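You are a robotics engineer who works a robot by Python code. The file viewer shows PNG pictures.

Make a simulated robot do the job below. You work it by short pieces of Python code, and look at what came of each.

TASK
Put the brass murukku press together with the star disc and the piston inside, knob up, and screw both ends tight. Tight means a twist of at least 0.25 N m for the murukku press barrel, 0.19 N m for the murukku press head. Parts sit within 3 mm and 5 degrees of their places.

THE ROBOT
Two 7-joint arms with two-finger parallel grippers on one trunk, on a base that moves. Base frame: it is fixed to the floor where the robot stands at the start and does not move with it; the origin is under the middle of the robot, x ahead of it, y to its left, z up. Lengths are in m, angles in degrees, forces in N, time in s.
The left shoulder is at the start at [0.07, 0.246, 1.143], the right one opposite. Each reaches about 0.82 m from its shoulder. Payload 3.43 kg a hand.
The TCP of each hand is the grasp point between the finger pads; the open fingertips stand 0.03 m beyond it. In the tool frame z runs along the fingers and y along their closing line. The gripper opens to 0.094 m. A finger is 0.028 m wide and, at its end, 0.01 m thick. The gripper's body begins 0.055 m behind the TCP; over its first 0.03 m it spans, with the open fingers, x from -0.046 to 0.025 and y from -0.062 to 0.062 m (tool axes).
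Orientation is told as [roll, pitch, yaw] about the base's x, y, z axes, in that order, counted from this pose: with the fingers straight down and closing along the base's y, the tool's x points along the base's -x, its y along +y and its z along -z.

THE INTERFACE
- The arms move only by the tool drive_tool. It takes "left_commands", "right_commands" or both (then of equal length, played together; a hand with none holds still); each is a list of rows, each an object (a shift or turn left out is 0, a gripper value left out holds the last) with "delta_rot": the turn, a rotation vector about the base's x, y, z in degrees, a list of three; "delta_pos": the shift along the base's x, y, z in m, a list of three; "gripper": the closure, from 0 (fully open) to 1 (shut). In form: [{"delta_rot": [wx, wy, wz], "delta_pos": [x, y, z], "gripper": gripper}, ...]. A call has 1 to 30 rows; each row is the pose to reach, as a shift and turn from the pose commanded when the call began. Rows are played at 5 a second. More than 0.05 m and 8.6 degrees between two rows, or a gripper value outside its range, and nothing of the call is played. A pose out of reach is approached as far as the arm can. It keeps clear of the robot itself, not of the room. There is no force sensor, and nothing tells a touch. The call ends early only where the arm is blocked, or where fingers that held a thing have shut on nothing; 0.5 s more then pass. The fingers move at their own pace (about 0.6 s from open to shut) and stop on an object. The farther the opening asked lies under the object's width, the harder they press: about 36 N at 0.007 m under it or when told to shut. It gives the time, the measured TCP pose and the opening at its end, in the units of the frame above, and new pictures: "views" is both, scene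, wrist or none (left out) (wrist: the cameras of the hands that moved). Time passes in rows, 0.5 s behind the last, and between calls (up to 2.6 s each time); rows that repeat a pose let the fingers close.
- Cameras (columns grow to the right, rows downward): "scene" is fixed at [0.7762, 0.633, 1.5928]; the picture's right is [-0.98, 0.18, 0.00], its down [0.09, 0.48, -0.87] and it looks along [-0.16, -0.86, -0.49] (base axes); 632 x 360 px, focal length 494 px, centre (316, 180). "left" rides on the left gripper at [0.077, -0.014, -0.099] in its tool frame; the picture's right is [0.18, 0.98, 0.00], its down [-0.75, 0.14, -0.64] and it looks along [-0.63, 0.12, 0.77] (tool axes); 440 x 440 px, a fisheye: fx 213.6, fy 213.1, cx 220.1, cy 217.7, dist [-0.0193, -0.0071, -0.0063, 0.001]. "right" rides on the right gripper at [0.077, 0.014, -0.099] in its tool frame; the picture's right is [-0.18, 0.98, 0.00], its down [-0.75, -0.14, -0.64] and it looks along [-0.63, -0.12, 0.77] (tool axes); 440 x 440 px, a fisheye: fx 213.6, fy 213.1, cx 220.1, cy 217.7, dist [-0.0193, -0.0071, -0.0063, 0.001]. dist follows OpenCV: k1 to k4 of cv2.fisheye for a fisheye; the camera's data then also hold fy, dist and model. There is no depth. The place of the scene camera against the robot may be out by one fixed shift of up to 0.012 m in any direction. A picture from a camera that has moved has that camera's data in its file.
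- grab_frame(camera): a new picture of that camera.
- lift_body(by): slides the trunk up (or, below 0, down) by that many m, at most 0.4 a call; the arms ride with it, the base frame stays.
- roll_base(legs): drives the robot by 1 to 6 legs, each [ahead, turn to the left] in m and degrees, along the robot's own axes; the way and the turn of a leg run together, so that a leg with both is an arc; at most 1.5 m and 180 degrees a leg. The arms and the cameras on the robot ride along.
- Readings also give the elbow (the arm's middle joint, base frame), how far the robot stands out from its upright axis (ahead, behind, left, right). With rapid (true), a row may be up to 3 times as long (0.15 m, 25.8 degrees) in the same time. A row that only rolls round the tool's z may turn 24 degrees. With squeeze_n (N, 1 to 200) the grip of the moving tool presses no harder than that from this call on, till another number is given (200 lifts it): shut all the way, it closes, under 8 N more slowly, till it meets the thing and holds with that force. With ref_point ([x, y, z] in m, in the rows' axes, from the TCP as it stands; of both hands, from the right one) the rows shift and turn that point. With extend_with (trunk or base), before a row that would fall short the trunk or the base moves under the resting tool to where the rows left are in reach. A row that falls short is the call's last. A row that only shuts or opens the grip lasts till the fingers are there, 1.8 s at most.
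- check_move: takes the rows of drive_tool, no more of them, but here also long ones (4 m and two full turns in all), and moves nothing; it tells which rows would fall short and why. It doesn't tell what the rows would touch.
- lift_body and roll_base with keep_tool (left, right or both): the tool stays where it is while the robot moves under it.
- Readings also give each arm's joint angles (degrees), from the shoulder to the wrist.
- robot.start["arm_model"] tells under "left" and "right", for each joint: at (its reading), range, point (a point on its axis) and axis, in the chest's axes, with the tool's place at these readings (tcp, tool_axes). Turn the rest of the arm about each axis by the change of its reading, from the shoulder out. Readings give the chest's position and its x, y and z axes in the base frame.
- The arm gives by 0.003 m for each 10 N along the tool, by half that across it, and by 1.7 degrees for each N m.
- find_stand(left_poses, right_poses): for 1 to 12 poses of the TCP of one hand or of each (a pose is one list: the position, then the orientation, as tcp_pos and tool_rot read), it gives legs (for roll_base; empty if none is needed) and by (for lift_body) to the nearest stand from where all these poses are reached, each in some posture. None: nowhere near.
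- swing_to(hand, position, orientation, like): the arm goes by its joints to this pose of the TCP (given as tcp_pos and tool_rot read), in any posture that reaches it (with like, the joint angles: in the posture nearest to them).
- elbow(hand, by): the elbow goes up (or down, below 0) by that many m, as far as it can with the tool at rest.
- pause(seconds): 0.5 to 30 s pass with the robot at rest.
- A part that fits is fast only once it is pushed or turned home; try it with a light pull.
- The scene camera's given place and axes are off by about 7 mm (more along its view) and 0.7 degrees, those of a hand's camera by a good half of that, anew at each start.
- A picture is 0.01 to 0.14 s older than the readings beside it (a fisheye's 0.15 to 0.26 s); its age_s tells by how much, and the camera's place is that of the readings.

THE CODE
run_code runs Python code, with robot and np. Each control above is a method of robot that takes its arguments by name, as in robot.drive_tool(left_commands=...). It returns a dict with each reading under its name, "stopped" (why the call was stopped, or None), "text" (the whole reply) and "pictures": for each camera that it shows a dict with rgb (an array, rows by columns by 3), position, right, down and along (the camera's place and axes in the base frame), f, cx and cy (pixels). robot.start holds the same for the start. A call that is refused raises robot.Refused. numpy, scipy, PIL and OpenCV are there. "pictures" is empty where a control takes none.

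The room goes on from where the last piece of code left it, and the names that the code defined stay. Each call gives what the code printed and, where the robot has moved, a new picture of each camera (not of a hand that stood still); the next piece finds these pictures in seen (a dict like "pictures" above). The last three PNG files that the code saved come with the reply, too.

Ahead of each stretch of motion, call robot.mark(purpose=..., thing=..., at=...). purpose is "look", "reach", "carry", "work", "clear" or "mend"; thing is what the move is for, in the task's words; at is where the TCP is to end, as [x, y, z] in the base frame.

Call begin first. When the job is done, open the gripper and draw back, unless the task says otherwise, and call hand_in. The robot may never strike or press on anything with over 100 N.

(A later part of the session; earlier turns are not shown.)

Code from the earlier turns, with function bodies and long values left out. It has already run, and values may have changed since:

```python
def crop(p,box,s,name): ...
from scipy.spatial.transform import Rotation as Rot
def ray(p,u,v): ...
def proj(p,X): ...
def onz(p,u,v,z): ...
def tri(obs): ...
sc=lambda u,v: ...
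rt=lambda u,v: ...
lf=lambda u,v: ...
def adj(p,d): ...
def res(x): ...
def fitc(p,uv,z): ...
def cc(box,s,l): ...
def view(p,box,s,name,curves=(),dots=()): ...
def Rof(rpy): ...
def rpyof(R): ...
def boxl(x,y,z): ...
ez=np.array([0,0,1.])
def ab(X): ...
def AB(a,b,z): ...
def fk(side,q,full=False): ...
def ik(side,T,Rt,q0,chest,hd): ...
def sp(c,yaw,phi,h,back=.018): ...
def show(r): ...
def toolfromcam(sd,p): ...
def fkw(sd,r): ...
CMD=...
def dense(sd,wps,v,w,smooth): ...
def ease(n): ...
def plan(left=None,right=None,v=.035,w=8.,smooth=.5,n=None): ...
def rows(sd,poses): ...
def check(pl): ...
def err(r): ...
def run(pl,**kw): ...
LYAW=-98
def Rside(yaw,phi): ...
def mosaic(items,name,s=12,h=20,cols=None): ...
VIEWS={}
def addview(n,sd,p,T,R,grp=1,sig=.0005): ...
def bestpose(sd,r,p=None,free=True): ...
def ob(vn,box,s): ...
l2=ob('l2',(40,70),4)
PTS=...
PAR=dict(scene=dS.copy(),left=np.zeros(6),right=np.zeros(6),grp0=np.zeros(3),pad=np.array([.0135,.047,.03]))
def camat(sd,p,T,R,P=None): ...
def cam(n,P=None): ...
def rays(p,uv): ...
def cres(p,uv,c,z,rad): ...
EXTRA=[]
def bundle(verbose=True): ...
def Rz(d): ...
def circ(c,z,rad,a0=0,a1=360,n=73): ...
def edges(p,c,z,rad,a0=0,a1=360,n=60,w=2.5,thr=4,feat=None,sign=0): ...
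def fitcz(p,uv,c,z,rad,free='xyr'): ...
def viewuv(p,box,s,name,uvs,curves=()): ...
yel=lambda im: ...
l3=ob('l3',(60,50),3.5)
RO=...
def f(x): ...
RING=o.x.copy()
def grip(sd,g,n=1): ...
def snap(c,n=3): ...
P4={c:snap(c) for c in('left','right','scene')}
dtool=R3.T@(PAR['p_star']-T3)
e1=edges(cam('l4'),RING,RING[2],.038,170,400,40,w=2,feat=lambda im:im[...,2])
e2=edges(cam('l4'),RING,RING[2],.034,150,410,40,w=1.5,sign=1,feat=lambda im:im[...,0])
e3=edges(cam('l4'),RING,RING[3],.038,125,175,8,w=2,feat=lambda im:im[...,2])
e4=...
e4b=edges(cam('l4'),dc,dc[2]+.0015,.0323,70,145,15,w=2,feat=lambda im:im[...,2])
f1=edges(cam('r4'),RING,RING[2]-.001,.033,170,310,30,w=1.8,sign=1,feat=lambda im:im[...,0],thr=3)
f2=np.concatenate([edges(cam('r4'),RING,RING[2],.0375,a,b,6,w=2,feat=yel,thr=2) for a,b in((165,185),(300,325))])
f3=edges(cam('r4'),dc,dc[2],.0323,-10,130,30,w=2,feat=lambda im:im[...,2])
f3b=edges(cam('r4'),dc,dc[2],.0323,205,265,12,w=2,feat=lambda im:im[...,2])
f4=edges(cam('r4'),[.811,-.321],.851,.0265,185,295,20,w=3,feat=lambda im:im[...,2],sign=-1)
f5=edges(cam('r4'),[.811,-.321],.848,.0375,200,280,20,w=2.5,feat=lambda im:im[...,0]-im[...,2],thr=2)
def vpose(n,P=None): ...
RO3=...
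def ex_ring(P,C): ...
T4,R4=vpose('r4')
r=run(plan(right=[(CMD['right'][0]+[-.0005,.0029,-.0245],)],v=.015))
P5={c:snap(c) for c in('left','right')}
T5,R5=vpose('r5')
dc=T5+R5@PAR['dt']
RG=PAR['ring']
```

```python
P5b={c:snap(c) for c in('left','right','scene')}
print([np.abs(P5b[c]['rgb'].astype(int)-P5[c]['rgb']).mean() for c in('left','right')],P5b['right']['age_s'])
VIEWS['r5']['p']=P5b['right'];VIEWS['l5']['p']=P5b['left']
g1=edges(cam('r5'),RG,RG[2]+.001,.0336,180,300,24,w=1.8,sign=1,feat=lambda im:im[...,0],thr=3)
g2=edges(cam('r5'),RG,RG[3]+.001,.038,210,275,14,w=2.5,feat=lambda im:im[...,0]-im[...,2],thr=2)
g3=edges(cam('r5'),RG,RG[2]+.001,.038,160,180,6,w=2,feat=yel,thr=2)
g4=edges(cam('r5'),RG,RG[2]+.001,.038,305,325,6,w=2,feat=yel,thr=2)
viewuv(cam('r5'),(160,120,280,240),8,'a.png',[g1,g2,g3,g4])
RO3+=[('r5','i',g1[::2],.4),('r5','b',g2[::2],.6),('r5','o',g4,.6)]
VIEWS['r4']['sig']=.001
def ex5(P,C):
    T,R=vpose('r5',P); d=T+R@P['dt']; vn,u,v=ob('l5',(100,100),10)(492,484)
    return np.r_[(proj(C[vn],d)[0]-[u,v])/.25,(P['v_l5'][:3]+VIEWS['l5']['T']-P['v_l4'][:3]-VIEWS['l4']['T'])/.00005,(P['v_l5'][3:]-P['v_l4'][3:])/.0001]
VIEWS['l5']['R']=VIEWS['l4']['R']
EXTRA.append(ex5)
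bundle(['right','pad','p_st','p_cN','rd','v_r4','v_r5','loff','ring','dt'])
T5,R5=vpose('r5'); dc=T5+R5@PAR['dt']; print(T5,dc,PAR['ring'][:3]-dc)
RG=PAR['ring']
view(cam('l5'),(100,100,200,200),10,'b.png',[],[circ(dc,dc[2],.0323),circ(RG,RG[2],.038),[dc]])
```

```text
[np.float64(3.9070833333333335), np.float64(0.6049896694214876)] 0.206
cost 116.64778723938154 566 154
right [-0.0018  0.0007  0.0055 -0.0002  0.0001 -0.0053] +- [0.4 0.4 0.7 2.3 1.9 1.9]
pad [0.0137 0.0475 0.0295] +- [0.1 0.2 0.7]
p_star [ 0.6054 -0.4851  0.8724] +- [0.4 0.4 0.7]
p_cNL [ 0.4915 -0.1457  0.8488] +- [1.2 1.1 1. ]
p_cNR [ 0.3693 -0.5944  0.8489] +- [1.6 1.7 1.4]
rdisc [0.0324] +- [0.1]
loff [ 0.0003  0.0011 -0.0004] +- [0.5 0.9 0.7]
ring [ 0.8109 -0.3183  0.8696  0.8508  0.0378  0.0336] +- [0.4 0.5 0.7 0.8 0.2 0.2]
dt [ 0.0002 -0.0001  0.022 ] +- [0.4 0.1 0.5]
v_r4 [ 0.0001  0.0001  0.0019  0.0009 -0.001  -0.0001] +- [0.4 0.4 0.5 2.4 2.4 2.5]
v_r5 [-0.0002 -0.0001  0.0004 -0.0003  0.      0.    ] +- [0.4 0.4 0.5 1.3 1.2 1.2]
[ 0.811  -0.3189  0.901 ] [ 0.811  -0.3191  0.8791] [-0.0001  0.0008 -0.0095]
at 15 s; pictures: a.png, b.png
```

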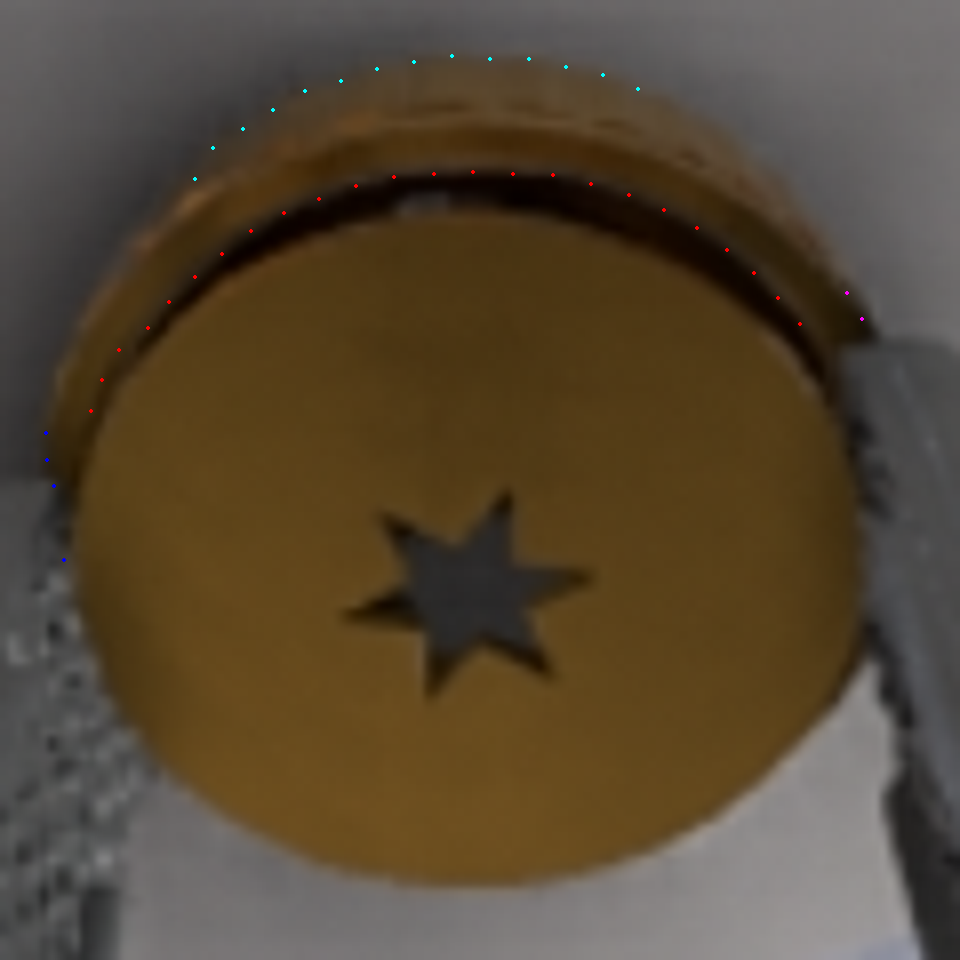

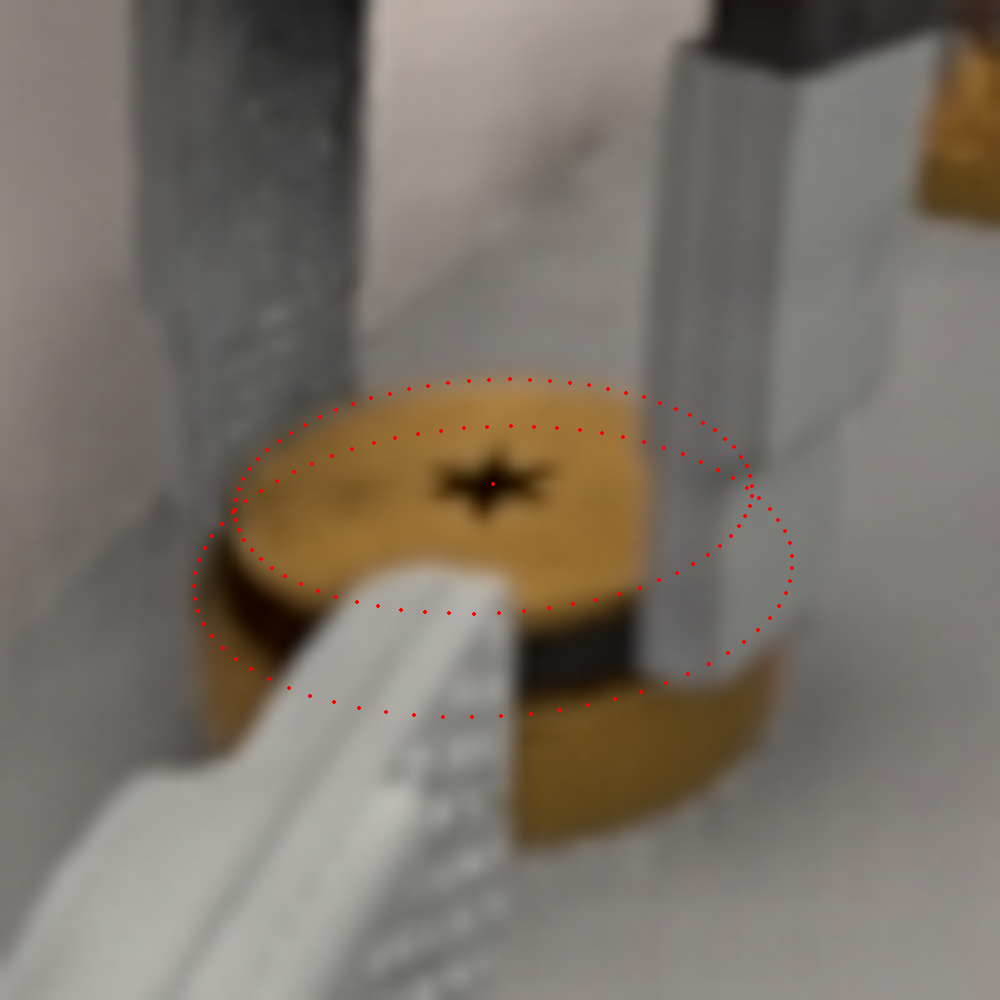

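```python
T=CMD['right'][0]+[0,.0007,-.0004]; R=CMD['right'][1]
r=run({'right':[(T,R,1),(T,R,1),(T,R,0.0)]})
```

```text
left cmd [ 0.7473 -0.1679  0.9194] err mm [ 3.5 -0.6  0.5] fk [1.  0.5 0.1] rot [0.01 0.05 0.  ] [ 0.03 -0.08  0.09] w 0.0942 q [74.2, 25.9, 78.2, 71.0, 24.2, -49.5, 74.2]
right cmd [ 0.8105 -0.3174  0.9001] err mm [ 2.2 -1.5 -1.7] fk [-0.2 -0.7 -1.8] rot [-0.04  0.14 -0.1 ] [-0.07  0.05 -0.08] w 0.0938 q [111.9, -11.9, -11.1, 51.5, 36.9, -72.7, -52.9]
t 15.4 stopped None chest [0.2034, -0.0166, 1.1425] [-0.723, 0.117]
at 15 s; pictures: scene, right
```

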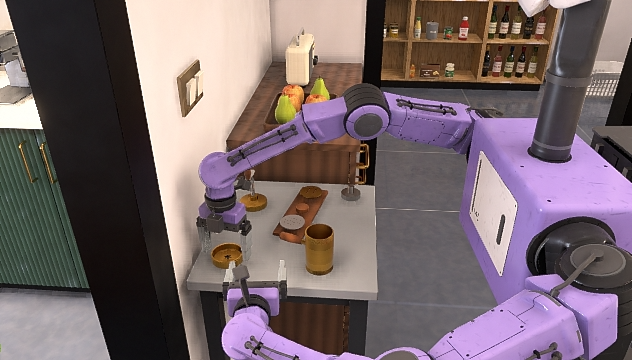

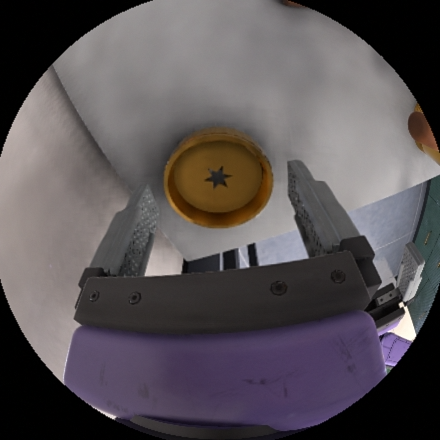

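```python
P6={c:snap(c) for c in('left','right','scene')}
addview('r6','right',P6['right'],*bestpose('right',r,P6['right']))
RG=PAR['ring']; c6=cam('r6'); l6=dict(cam('l5'),rgb=P6['left']['rgb'])
view(c6,(155,115,285,240),8,'a.png',[],[circ(RG,RG[2],.0378),circ(RG,RG[2],.0336),circ(RG,RG[3]+.004,.0323),[[RG[0],RG[1],RG[3]+.004]]])
view(l6,(110,130,190,195),12,'b.png',[],[circ(RG,RG[2],.0378),circ(RG,RG[3]+.004,.0323)])
view(adj(P6['scene'],PAR['scene']),(200,230,255,275),18,'c.png',[],[circ(RG,RG[2],.0378),circ(RG,RG[3]+.004,.0323),[[RG[0],RG[1],RG[3]+.004]]])
print(ab(PAR['p_cNL']),ab(PAR['p_cFL']),ab(PAR['p_htip']),ab(PAR['p_btop']))
for u,v in[(300,595),(500,640),(780,700)]: print(ab(onz(cam('l3'),*l3(u,v)[1:],.850)))
hd_=PAR['p_htip']-PAR['p_btop']; hd_[2]=0; print(np.linalg.norm(hd_),np.degrees(np.arctan2(hd_[1],hd_[0])))
nn=np.cross(hd_,ez)
for u,v in[(470,256),(470,324),(350,279),(350,316),(565,261),(565,308),(372,295)]:
    o_,d_=ray(cam('l2'),*l2(u,v)[1:]); X=o_+d_*((PAR['p_btop']-o_)@nn)/(d_@nn); print(np.linalg.norm((X-PAR['p_btop'])[:2]).round(4),X[2].round(4))
```

```text
[-0.0004 -0.0003  0.8488] [0.4263 0.0013 0.8483] [ 0.2284 -0.1058  0.9094] [ 0.1326 -0.0725  0.9495]
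[0.3199 0.0053 0.85  ]
[0.2631 0.0038 0.85  ]
[0.183  0.0026 0.85  ]
0.10135710026561756 -34.580003321573905
0.0724 0.8997
0.0738 0.9198
0.0396 0.9045
0.0397 0.915
0.0999 0.9017
0.1016 0.916
0.0458 0.9095
at 15 s; pictures: a.png, b.png, c.png
```

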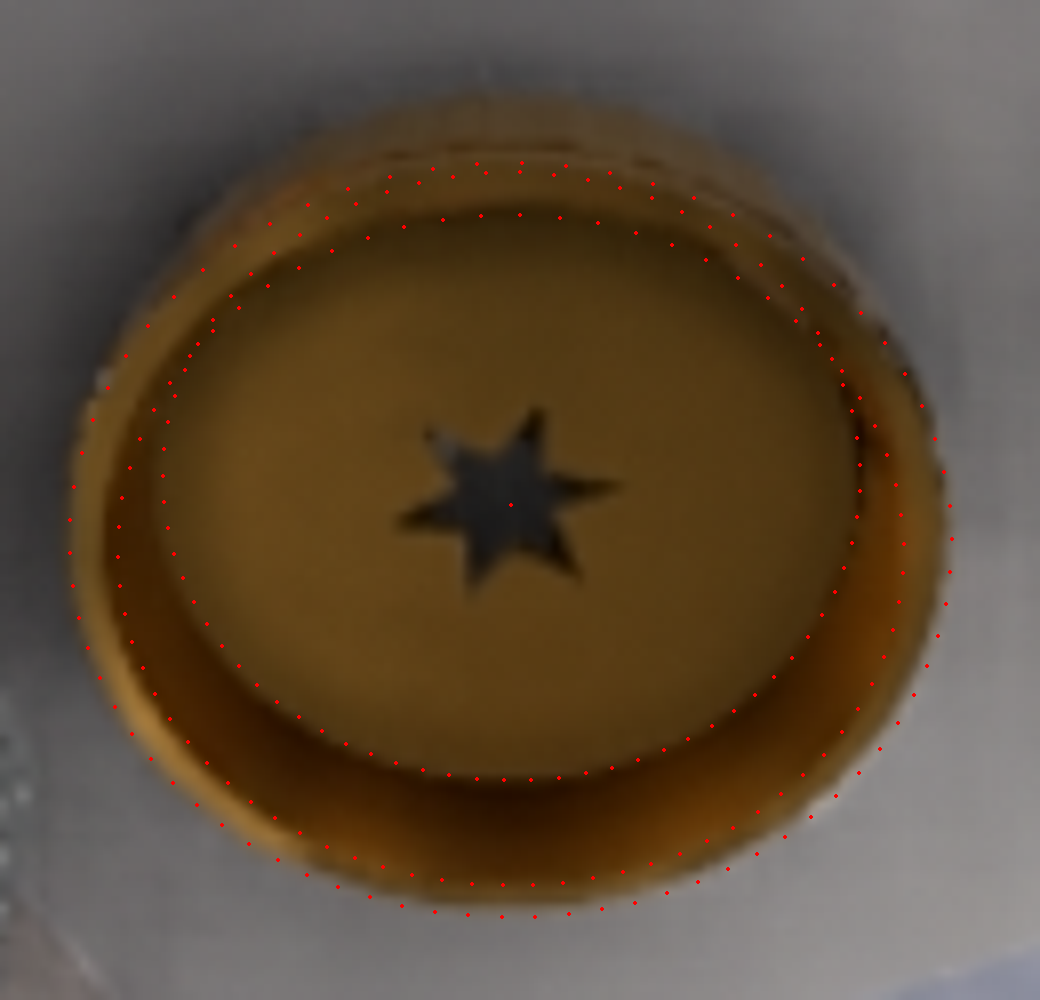

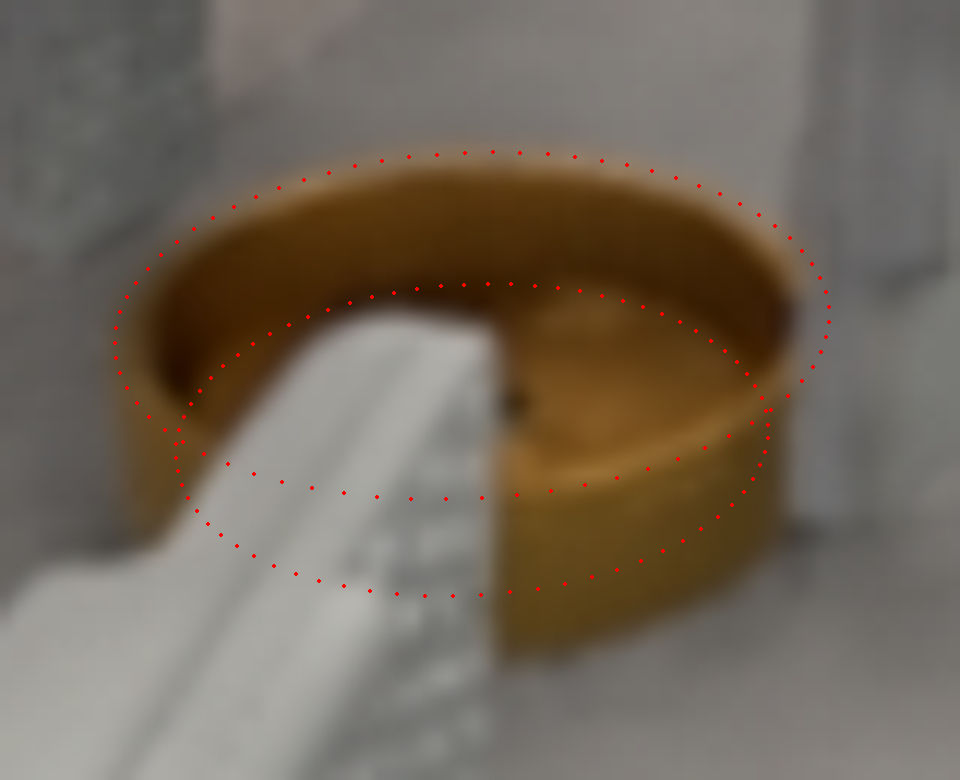

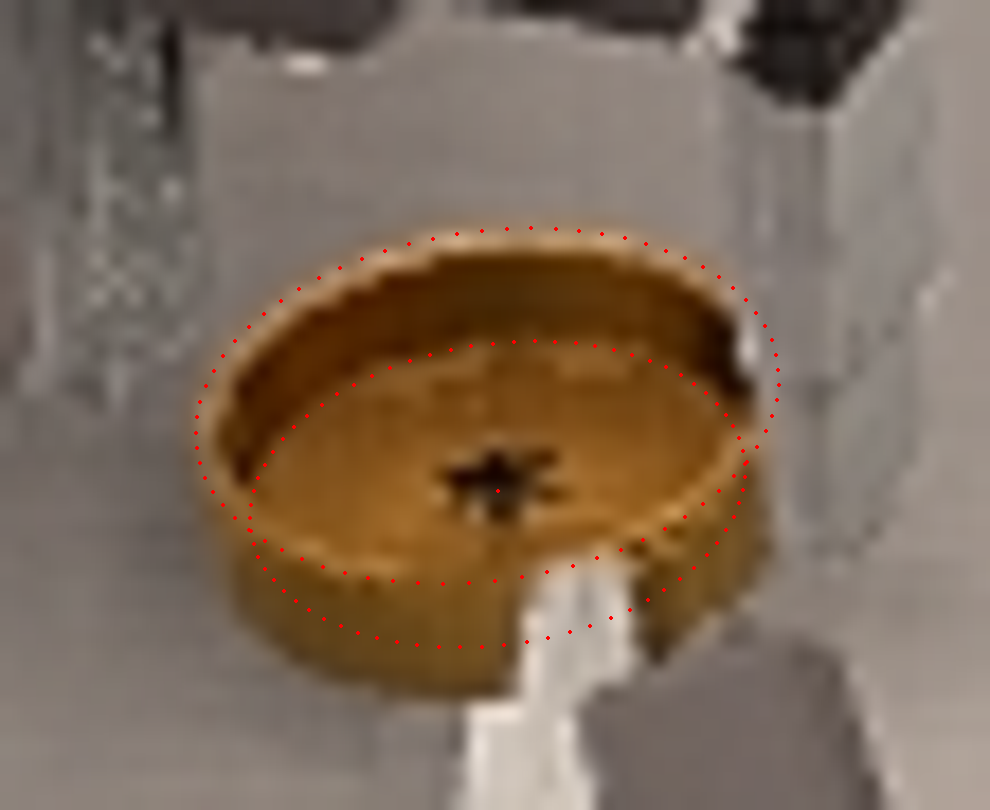

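```python
ZT=0.850
W=AB(.266,-.046,ZT); print(W)
R=CMD['right'][1]; Tg=np.array([.8107,-.3182,.8835])
robot.mark(purpose='reach',thing='ring of the murukku press',at=list(Tg))
pl=plan(right=[(Tg,)],v=.015); pl['right']+=[(Tg,R,1.0)]
r=run(pl,squeeze_n=22)
assert .070<r['right_width']<.079
Tw=np.r_[W[:2],.8835]
robot.mark(purpose='carry',thing='ring with the star disc',at=list(Tw))
pl=plan(right=[(Tg+ez*.018,),(Tw+ez*.018,),(Tw,)],v=.02); check(pl)
r=run(pl)
```

```text
[ 0.7362 -0.2605  0.85  ]
left cmd [ 0.7473 -0.1679  0.9194] err mm [ 3.5 -0.7  0.6] fk [1.  0.5 0.1] rot [0.   0.03 0.  ] [ 0.03 -0.08  0.09] w 0.0942 q [74.2, 25.9, 78.2, 71.0, 24.2, -49.5, 74.2]
right cmd [ 0.8107 -0.3182  0.8835] err mm [ 2.4 -1.1 -1.6] fk [-0.4 -0.6 -1.7] rot [-0.04  0.14 -0.1 ] [-0.11  0.13  0.01] w 0.0749 q [109.7, -11.7, -11.2, 50.4, 36.3, -71.4, -53.3]
t 18.2 stopped None chest [0.2033, -0.0168, 1.1425] [-0.723, 0.117]
9 rows: every row is in reach
left cmd [ 0.7473 -0.1679  0.9194] err mm [ 3.5 -0.7  0.5] fk [0.5 0.1 0.1] rot [0.1  0.03 0.  ] [ 0.02 -0.04  0.  ] w 0.0942 q [74.1, 25.8, 78.2, 70.9, 24.2, -49.6, 74.2]
right cmd [ 0.7362 -0.2605  0.8835] err mm [ 2.2 -2.  -1. ] fk [-0.1  0.2  0.2] rot [-0.04  0.14 -0.1 ] [-0.05  0.03 -0.02] w 0.0749 q [126.7, -12.9, 2.8, 80.8, 21.5, -52.8, -51.3]
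t 20.4 stopped None chest [0.2029, -0.0179, 1.1433] [-0.723, 0.117]
at 20 s; pictures: scene, right
```

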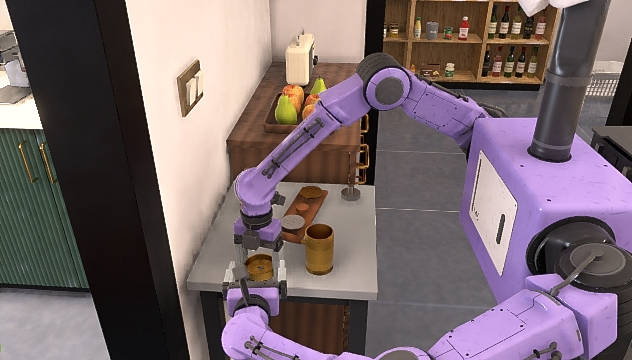

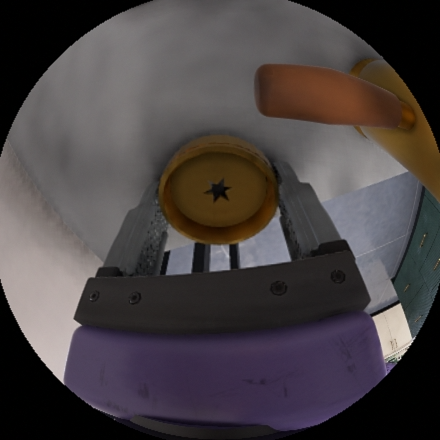

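```python
P7=dict(seen); r7=r
T=CMD['right'][0]-ez*.0015; R=CMD['right'][1]
r=run({'right':[(T,R,1),(T,R,1),(T,R,0.)]})
BAR=PAR['p_btop'].copy(); print(BAR)
Tl,Rl=sp(W-PAR['loff']*[1,1,0],LYAW,2,.0215,back=.017); d=Rl[:,2]
robot.mark(purpose='reach',thing='murukku press barrel (right hand) and ring (left hand)',at=[BAR[0],BAR[1],.94])
pl=plan(right=[(T+ez*.06,Rof([0,0,72])),(np.r_[T[:2]*.8+BAR[:2]*.2,1.005],Rof([0,0,100])),([BAR[0],BAR[1],1.0],Rof([0,0,145]))],
        left=[(Tl-d*.06+ez*.012,Rl),(Tl,)],v=.03)
check(pl)
print(np.array([np.r_[ab(a[0]),ab(b[0])] for a,b in zip(pl['right'],pl['left'])]))
```

```text
left cmd [ 0.7473 -0.1679  0.9194] err mm [ 3.3 -0.5  0.7] fk [0.5 0.1 0.1] rot [0.   0.03 0.  ] [ 0.02 -0.04  0.  ] w 0.0942 q [74.1, 25.8, 78.2, 70.9, 24.2, -49.6, 74.2]
right cmd [ 0.7362 -0.2605  0.882 ] err mm [ 3.3 -1.5 -1.3] fk [ 0.5 -0.3 -0.8] rot [-0.04  0.14 -0.1 ] [-0.1   0.12  0.03] w 0.0941 q [126.2, -12.9, 2.7, 80.4, 21.4, -52.8, -51.3]
t 22.0 stopped None chest [0.2027, -0.0177, 1.1433] [-0.723, 0.117]
[ 0.6006 -0.2506  0.9495]
14 rows: every row is in reach
[[ 0.266  -0.046   0.889   0.2523  0.0452  0.9176]
 [ 0.266  -0.046   0.9098  0.253   0.0424  0.9122]
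 [ 0.265  -0.0462  0.936   0.2539  0.0384  0.9052]
 [ 0.2599 -0.0472  0.9559  0.2548  0.0341  0.8986]
 [ 0.253  -0.0486  0.9727  0.2557  0.0292  0.8928]
 [ 0.2458 -0.05    0.9893  0.2567  0.0234  0.8881]
 [ 0.2362 -0.0519  1.0017  0.2577  0.0167  0.8846]
 [ 0.2205 -0.055   1.004   0.2587  0.0093  0.8819]
 [ 0.203  -0.0585  1.0033  0.2597  0.0016  0.8798]
 [ 0.1854 -0.062   1.0025  0.2607 -0.0063  0.8778]
 [ 0.1678 -0.0655  1.0016  0.2618 -0.0143  0.8759]
 [ 0.1502 -0.069   1.0008  0.2628 -0.0223  0.874 ]
 [ 0.137  -0.0716  1.0002  0.2636 -0.0282  0.8726]
 [ 0.1326 -0.0725  1.      0.2638 -0.0302  0.8721]]
at 22 s; pictures: scene, right
```

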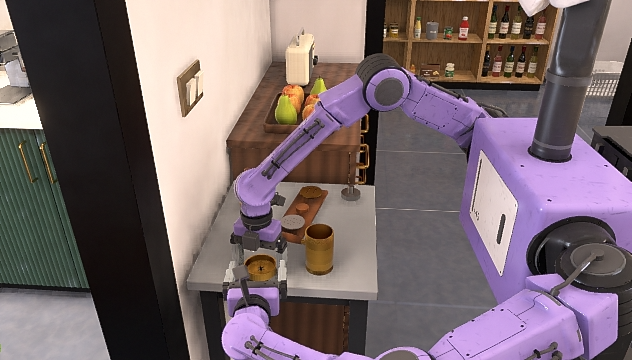

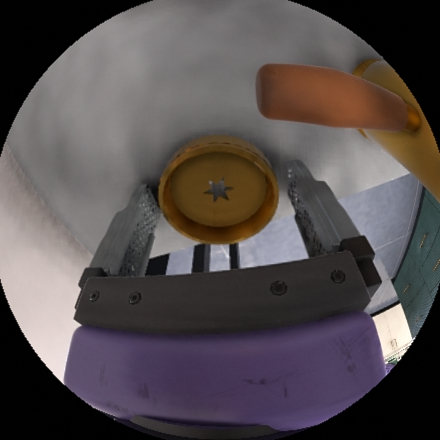

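```python
P8={c:snap(c) for c in('left','right','scene')}
addview('r8','right',P8['right'],*bestpose('right',r,P8['right'])); addview('l8','left',P8['left'],*bestpose('left',r,P8['left']))
r=run(pl)
```

```text
left cmd [ 0.7383 -0.2447  0.8721] err mm [ 1.4 -1.7  0.1] fk [ 0.7  0.4 -0.4] rot [ 0.41  0.02 -0.2 ] [ 0.29 -0.02 -0.23] w 0.0942 q [66.9, 8.1, 79.5, 50.3, 26.8, -53.7, 71.3]
right cmd [ 0.6006 -0.2506  1.    ] err mm [ 1.4 -0.6 -0.8] fk [-0.5  0.1 -0.8] rot [ 0.09  0.3  -0.1 ] [ 0.13  0.14 -0.16] w 0.0941 q [158.2, 9.1, 19.3, 117.3, -6.5, -54.3, -110.6]
t 25.3 stopped None chest [0.2026, -0.0178, 1.1429] [-0.723, 0.117]
at 25 s; pictures: scene, right, left
```

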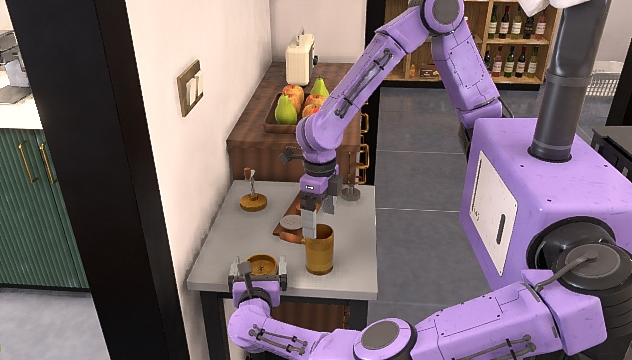

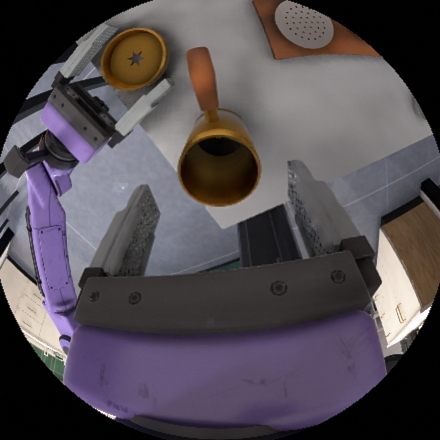

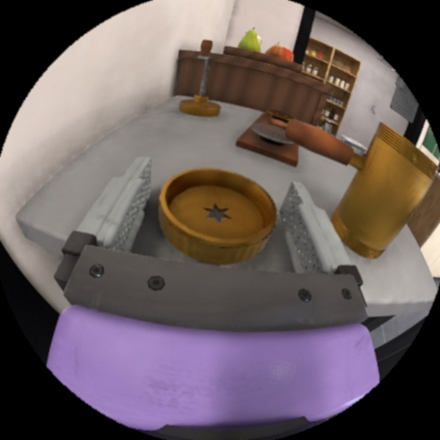

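```python
P9={c:snap(c) for c in('left','right','scene')}
addview('r9','right',P9['right'],*bestpose('right',r,P9['right'])); addview('l9','left',P9['left'],*bestpose('left',r,P9['left']))
view(cam('l9'),(110,100,340,290),5,'a.png',[],[circ(W,.869,.0378),circ(W,.850,.0378),[[W[0],W[1],.8545]]])
view(cam('r9'),(120,0,320,280),4,'b.png',[],[circ(BAR,.9495,.0325),circ(BAR,.9495,.029),circ(BAR,.85,.0325),circ(W,.869,.0378),[[W[0],W[1],.8545]]])
crop(P9['scene'],(200,170,370,330),6,'c.png')
```

```text
at 25 s; pictures: a.png, b.png, c.png
```

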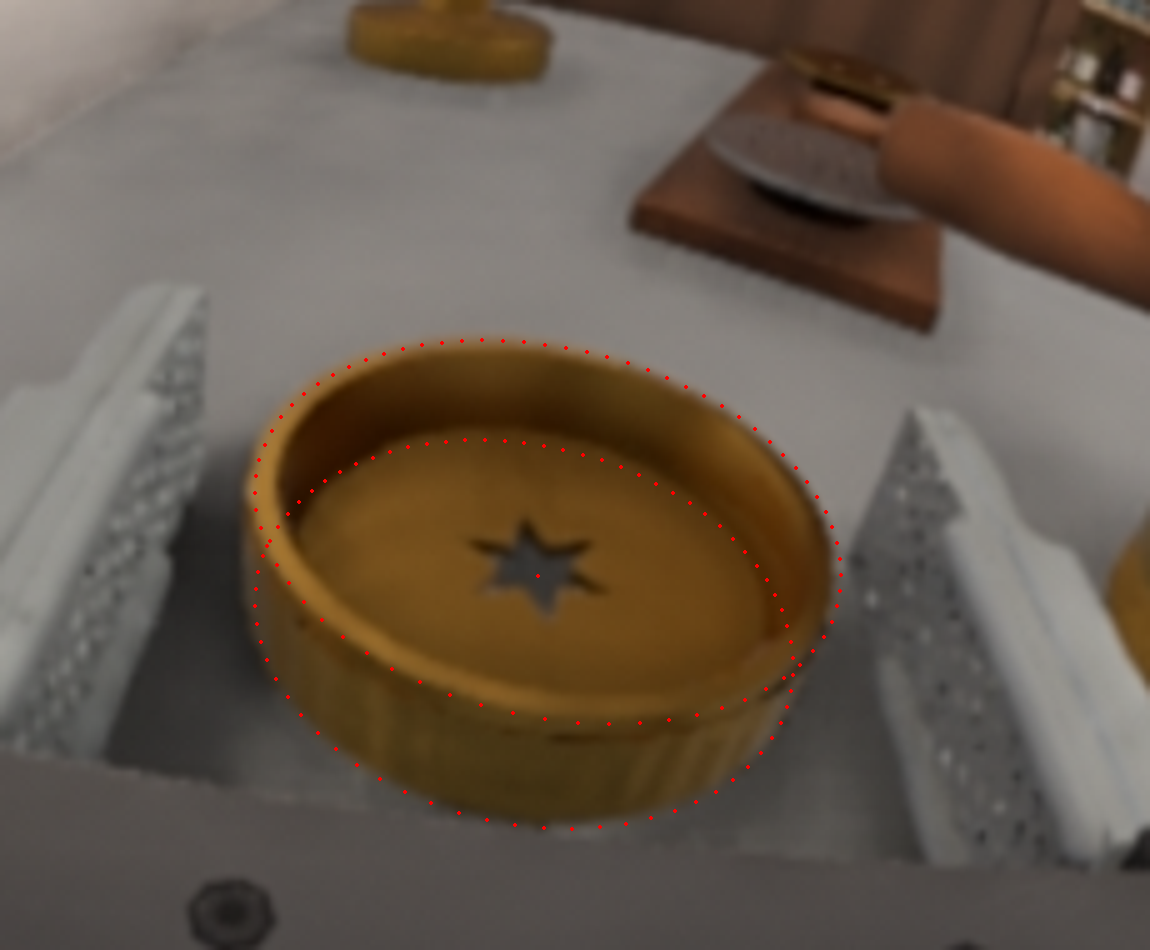

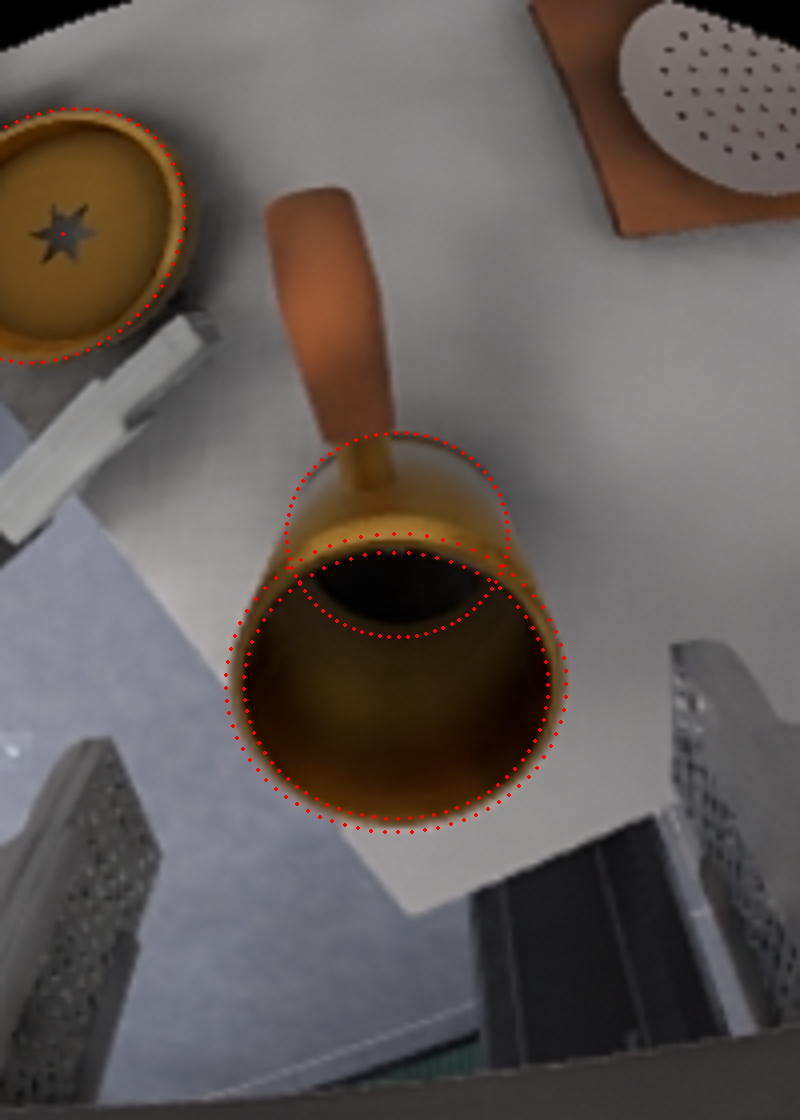

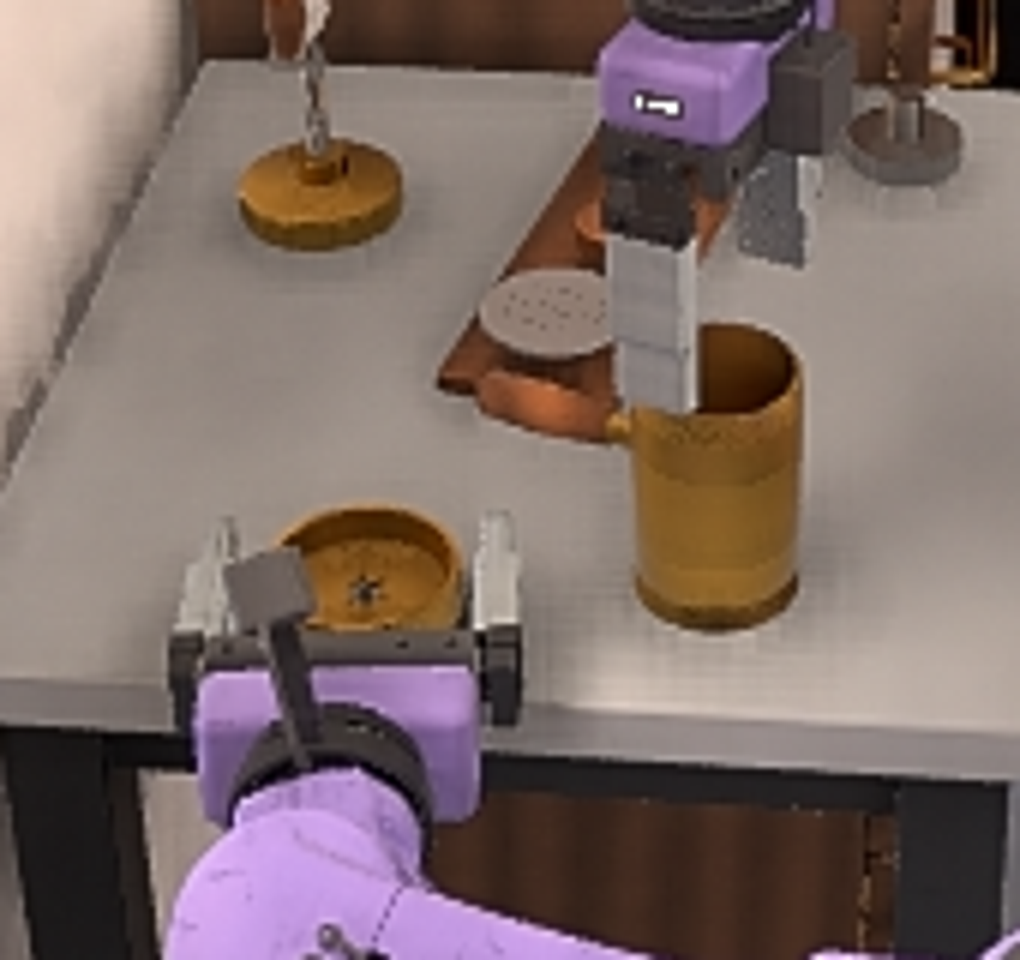

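```python
VIEWS['r9']['sig']=.0008; VIEWS['l9']['sig']=.0008
VIEWS['s9']=dict(sd='scene',p=P9['scene'])
def starc(p,guess,h=16):
    u0,v0=np.round(guess).astype(int); im=p['rgb'][v0-h:v0+h+1,u0-h:u0+h+1].astype(float); y=im[...,0]-im[...,2]
    bg=np.percentile(y,60); w=np.clip((bg*.8-y)/(bg*.7),0,1); V,U=np.mgrid[-h:h+1,-h:h+1]; w*=np.hypot(U,V)<=h
    return u0+(w*U).sum()/w.sum(),v0+(w*V).sum()/w.sum()
o_=[]
for vn,h in(('r8',17),('l8',11),('r9',10),('l9',15)):
    g=proj(cam(vn),[W[0],W[1],.855])[0]; uv=starc(VIEWS[vn]['p'],g,h); o_.append((vn,*uv)); print(vn,g,uv)
PTS['starW']=o_+[ob('s9',(200,170),6)(366,591)]
r9=ob('r9',(120,0),4); l9=ob('l9',(110,100),5)
PTS['bNL']+=[r9(620,238)]; PTS['cNL']+=[r9(413,916)]; PTS['bFL']+=[l9(633,203)]
h1=edges(cam('r9'),BAR,.9495,.029,-130,70,24,w=2,sign=1,feat=lambda im:im[...,0]); h2=edges(cam('r9'),BAR,.9495,.032,90,200,14,w=2,sign=1,feat=lambda im:im[...,2]);h3=edges(cam('r9'),BAR,.9495,.029,90,200,14,w=1.2,sign=1,feat=lambda im:im[...,0])
h4=edges(cam('l9'),BAR,.851,.0325,-20,100,14,w=3,feat=lambda im:im[...,2])
k1=edges(cam('l9'),W,.8695,.0375,170,350,20,w=2,feat=lambda im:im[...,2]); k2=edges(cam('l9'),W,.851,.0378,20,140,14,w=2.5,feat=lambda im:im[...,2])
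viewuv(cam('r9'),(170,100,270,220),9,'a.png',[h1,h2,h3])
viewuv(cam('l9'),(140,110,440,290),4,'b.png',[h4,k1,k2],[circ(BAR,.9495,.0315)])
print(fitcz(cam('r9'),h1,BAR,.9495,.029),fitcz(cam('l9'),h4,BAR,.851,.0325,'xy'))
```

```text
r8 [220.0026 190.452 ] (np.float64(217.89520408163264), np.float64(189.1469387755102))
l8 [209.827 196.115] (np.float64(208.82597362772157), np.float64(195.241260349586))
r9 [135.1551  57.8744] (np.float64(135.91008723861296), np.float64(58.0779448511683))
l9 [217.1862 214.2557] (np.float64(216.58470454999667), np.float64(213.43334887748983))
(array([ 0.6008, -0.2509,  0.9495,  0.0295]), 0.14, 24) (array([ 0.6018, -0.2506,  0.851 ,  0.0325]), 0.28, 14)
at 25 s; pictures: a.png, b.png
```

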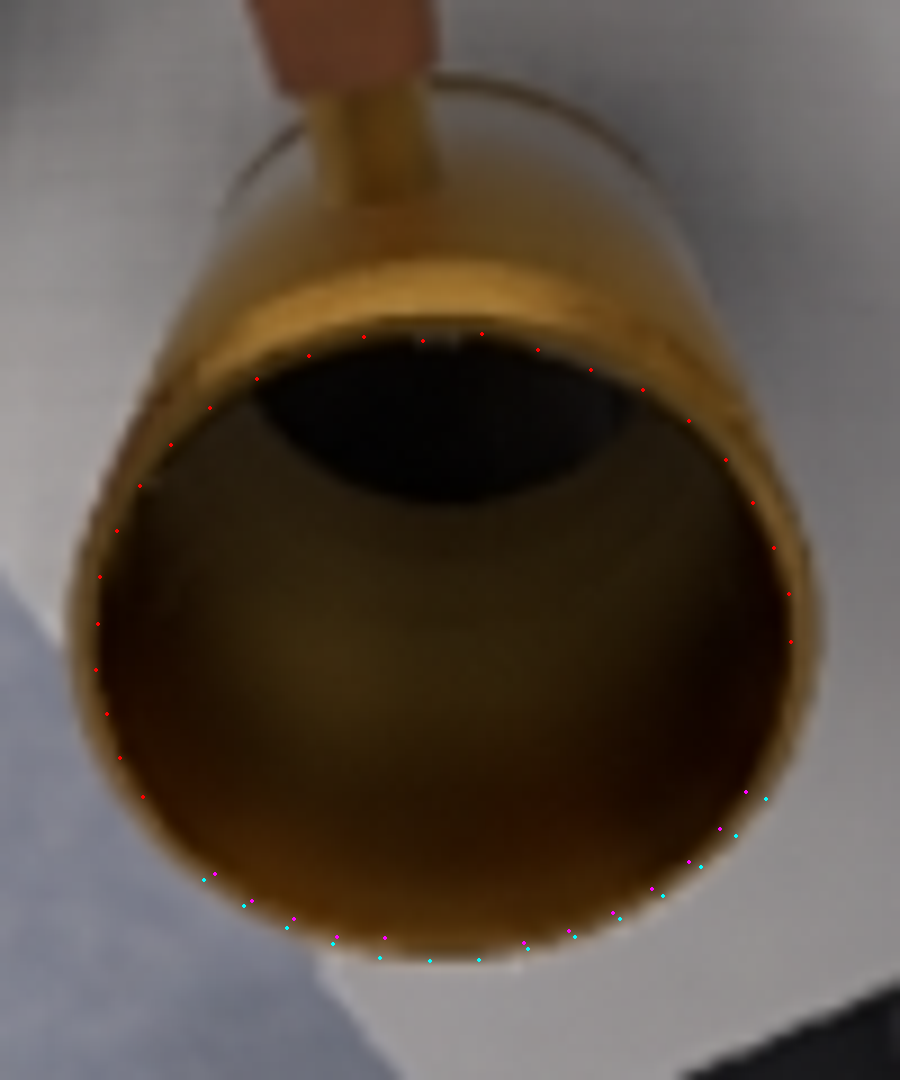

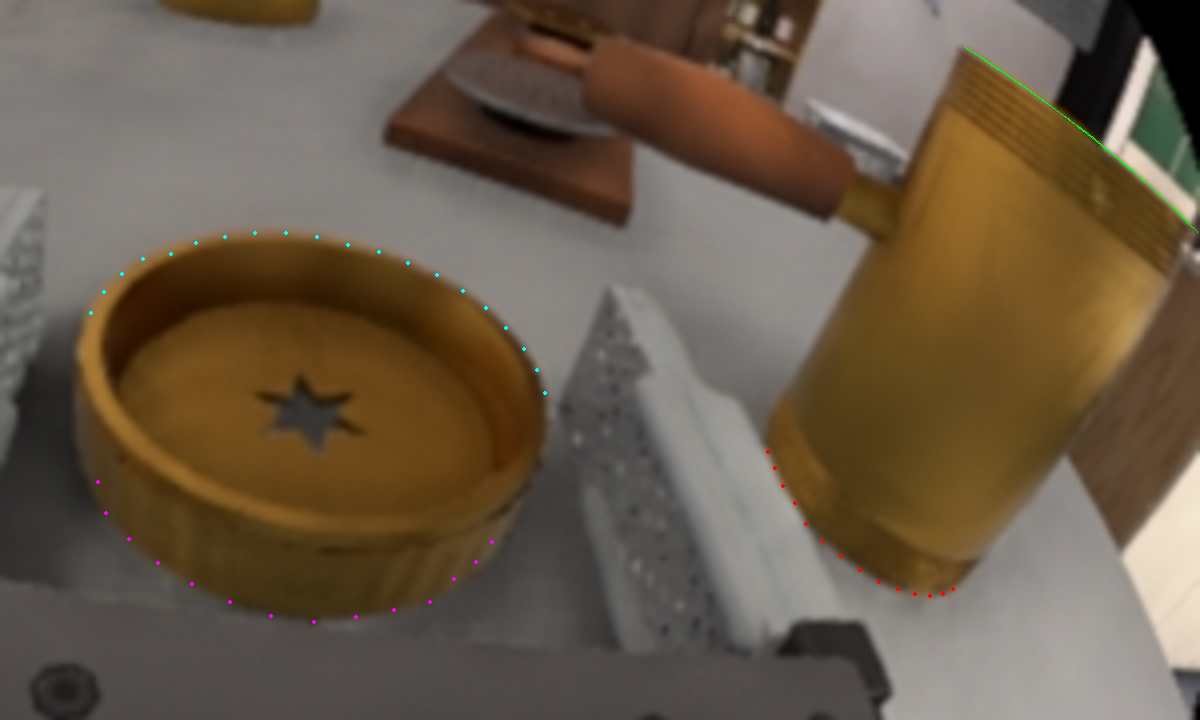

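```python
PAR['rW']=np.array([W[0],W[1]]); PAR['bar']=np.array([.0295,.0315,.0325])
k3=edges(cam('l9'),W,.8695,.0336,230,400,20,w=2,sign=1,feat=lambda im:im[...,0]); k4=edges(cam('r8'),W,.8695,.0375,-20,140,16,w=2.5,feat=yel); k5=edges(cam('r8'),W,.851,.0378,200,280,8,w=2.5,feat=lambda im:im[...,0]-im[...,2],thr=2)
PAR['rtop']=np.array([.037])
def ex9(P,C):
    b=P['p_btop'];x=P['ring'];w=P['rW']
    return np.concatenate([cres(C['r9'],h1[::2],b,b[2],P['bar'][0])/.4,cres(C['r9'],h2[::2],b,b[2],P['bar'][1])/.5,cres(C['l9'],h4[::2],b,x[3],P['bar'][2])/.5,
      cres(C['l9'],k1[::2],w,x[2],P['rtop'][0])/.6,cres(C['l9'],k2[2:-2],w,x[3],x[4])/.5,cres(C['l9'],k3[::2],w,x[2],x[5])/.5,cres(C['r8'],k4[::2],w,x[2],P['rtop'][0])/.5,cres(C['r8'],k5,w,x[3],x[4])/.6,[(P['bar'][1]-.0315)/.0005,(P['bar'][2]-.0325)/.0005]])
EXTRA.append(ex9)
bundle(['left','right','pad','p_starW','p_cNL','p_btop','bar','rW','rtop','v_r9','v_l9','v_r8','loff','ring'])
T9,R9=vpose('l9'); print('ring top in left tool',R9.T@(np.r_[PAR['rW'],PAR['ring'][2]]-T9),'bottom',R9.T@(np.r_[PAR['rW'],PAR['ring'][3]]-T9))
T9r,R9r=vpose('r9'); print(T9r,PAR['p_btop']-T9r)
```

```text
cost 141.35029421619157 686 193
left [-0.0028  0.0001  0.0052 -0.0022 -0.0034  0.0004] +- [0.4 0.3 0.8 1.5 1.7 1.6]
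right [-0.0016  0.001   0.0053  0.0009 -0.0001 -0.0039] +- [0.4 0.4 0.7 2.1 1.8 1.7]
pad [0.0137 0.0476 0.0296] +- [0.1 0.2 0.7]
p_cNL [ 0.4914 -0.1459  0.8486] +- [1.  0.9 1. ]
p_btop [ 0.601  -0.2509  0.949 ] +- [0.5 0.5 1. ]
loff [ 0.0001  0.0011 -0.0005] +- [0.4 0.8 0.7]
ring [ 0.8109 -0.3184  0.8694  0.8506  0.0379  0.0338] +- [0.4 0.5 0.6 0.7 0.2 0.1]
rW [ 0.7369 -0.2608] +- [0.4 0.5]
bar [0.0297 0.0314 0.0326] +- [0.2 0.3 0.4]
rtop [0.0369] +- [0.3]
v_r8 [-0.0002  0.0003  0.0001  0.0001 -0.     -0.    ] +- [0.4 0.4 0.4 1.2 1.2 1.2]
v_r9 [ 0.0005 -0.0003  0.0001 -0.0001 -0.0003 -0.0012] +- [0.5 0.5 0.6 1.9 1.9 1.9]
v_l9 [ 0.     -0.0002 -0.      0.0008 -0.0001 -0.0001] +- [0.4 0.5 0.4 1.9 1.9 1.8]
p_starW [ 0.7364 -0.2616  0.8548] +- [0.4 0.5 0.7]
ring top in left tool [-0.0012  0.0001  0.0172] bottom [-0.0199  0.0001  0.018 ]
[ 0.6012 -0.2509  0.9997] [-0.0001  0.0001 -0.0507]
at 25 s; pictures: none, as the robot has not moved
```

```python
Tb=np.array([.6005,-.2505,.935]); Tl=CMD['left'][0]-ez*.0007
robot.mark(purpose='reach',thing='murukku press barrel (right hand) and ring (left hand)',at=list(Tb))
pl=plan(right=[(Tb,)],left=[(Tl,)],v=.025)
pl['left']=[(Tl,R,0. if i<1 else 1.) for i,(T,R,g) in enumerate(pl['left'])]
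pl['right']+=[(Tb,CMD['right'][1],1.)]; pl['left']+=[pl['left'][-1]]
check(pl)
r=run(pl,squeeze_n=200)
```

```text
6 rows: every row is in reach
left cmd [ 0.7383 -0.2447  0.8714] err mm [ 0.9 -1.6  0.8] fk [0.5 0.3 1.2] rot [ 0.01  0.04 -0.3 ] [ 0.07  0.09 -0.19] w 0.0746 q [66.8, 8.1, 79.6, 50.3, 27.0, -53.8, 71.2]
right cmd [ 0.6005 -0.2505  0.935 ] err mm [ 0.6 -0.7 -1. ] fk [-0.9  0.2 -0.7] rot [0.09 0.3  0.  ] [ 0.12  0.21 -0.07] w 0.0656 q [149.3, 6.1, 17.7, 117.9, -12.8, -42.4, -111.9]
t 27.7 stopped None chest [0.2027, -0.0181, 1.1435] [-0.723, 0.117]
at 28 s; pictures: scene, right, left
```

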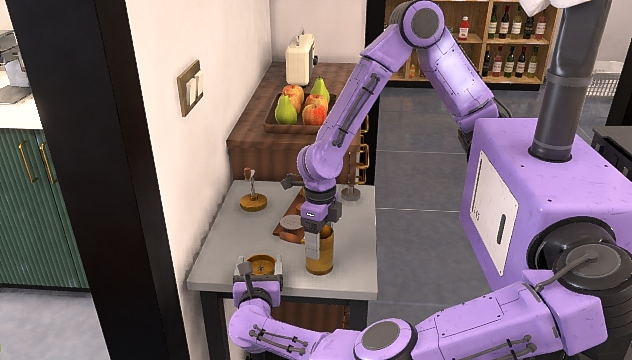

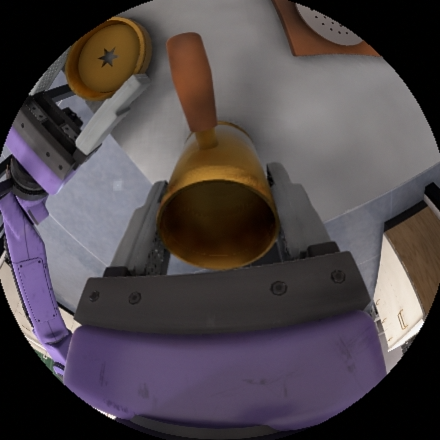

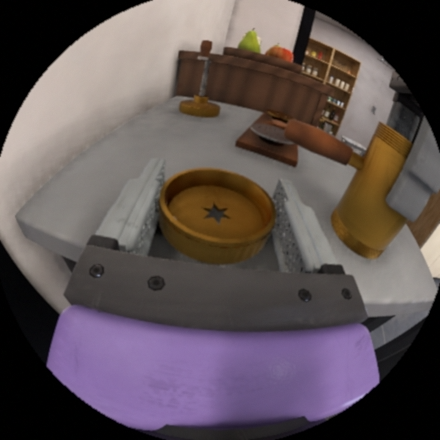

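```python
P10={c:snap(c) for c in('left','right')}; r10=r
Tw=np.array([.7364,-.2606,.961])
robot.mark(purpose='carry',thing='murukku press barrel',at=[.7364,-.2606,.945])
pl=plan(right=[(Tb+ez*.058,Rof([0,0,148])),(np.r_[Tw[:2],.995],Rof([0,0,168])),(Tw,)],v=.03); check(pl)
pl['right']+=[pl['right'][-1]]
r=run(pl)
```

```text
10 rows: every row is in reach
left cmd [ 0.7383 -0.2447  0.8714] err mm [ 1.1 -1.7  0.8] fk [0.1 0.4 1. ] rot [ 0.01  0.05 -0.2 ] [ 0.05  0.08 -0.2 ] w 0.0746 q [66.8, 8.2, 79.6, 50.5, 27.0, -53.7, 71.1]
right cmd [ 0.7364 -0.2606  0.961 ] err mm [ 1.4 -0.5 -0.3] fk [-0.4  0.4 -0.1] rot [-0.17  0.14  0.  ] [ 0.01  0.06 -0.01] w 0.0656 q [131.1, 8.1, 25.3, 82.3, -10.8, -66.6, -131.2]
t 30.2 stopped None chest [0.2031, -0.0182, 1.1432] [-0.723, 0.117]
at 30 s; pictures: scene, right
```

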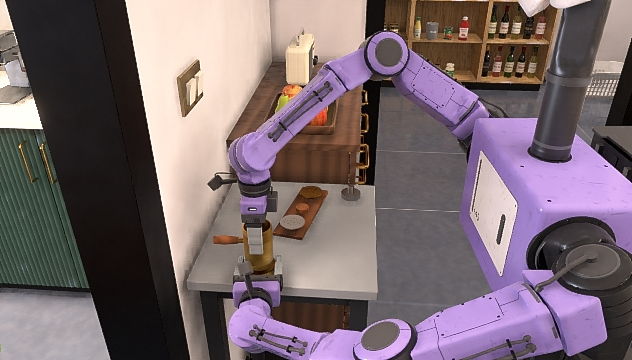

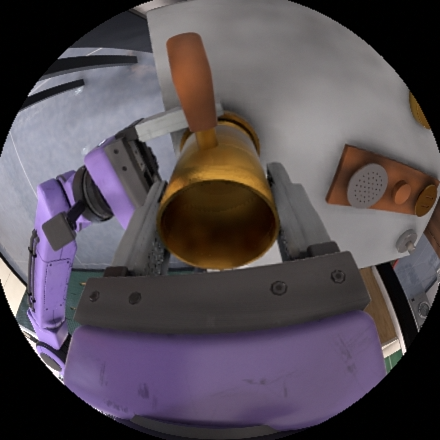

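```python
P11={c:snap(c) for c in('left','right','scene')}; r11=r
def now(sd,r,p,free=True):
    T,R=bestpose(sd,r,p,free)
    if sd=='left': T=T+PAR['loff']
    return camat(sd,p,T,R),T,R
cl,Tl_,Rl_=now('left',r,P11['left']); cr,Tr_,Rr_=now('right',r,P11['right']); cs=adj(P11['scene'],PAR['scene'])
_,T10,R10=now('right',r10,P10['right']); bt=R10.T@(PAR['p_btop']-T10); bb=R10.T@(np.r_[PAR['p_btop'][:2],.8506]-T10); print(bt,bb)
B0=Tr_+Rr_@bb; B1=Tr_+Rr_@bt; w=PAR['rW']; print(B0,B1,w)
D=[circ(B0,B0[2],.0326),circ(B1,B1[2],.0315),circ(w,.8694,.0338),circ(w,.8506,.0379)]
view(cl,(120,10,340,280),4,'a.png',[],D); view(cr,(140,90,300,280),5.5,'b.png',[],D); view(cs,(220,195,300,290),10,'c.png',[],D)
```

```text
[ 0.0007 -0.0003 -0.0148] [ 0.0011 -0.0003  0.0836]
[ 0.7374 -0.2605  0.8773] [ 0.7372 -0.2604  0.9757] [ 0.7369 -0.2608]
at 30 s; pictures: a.png, b.png, c.png
```

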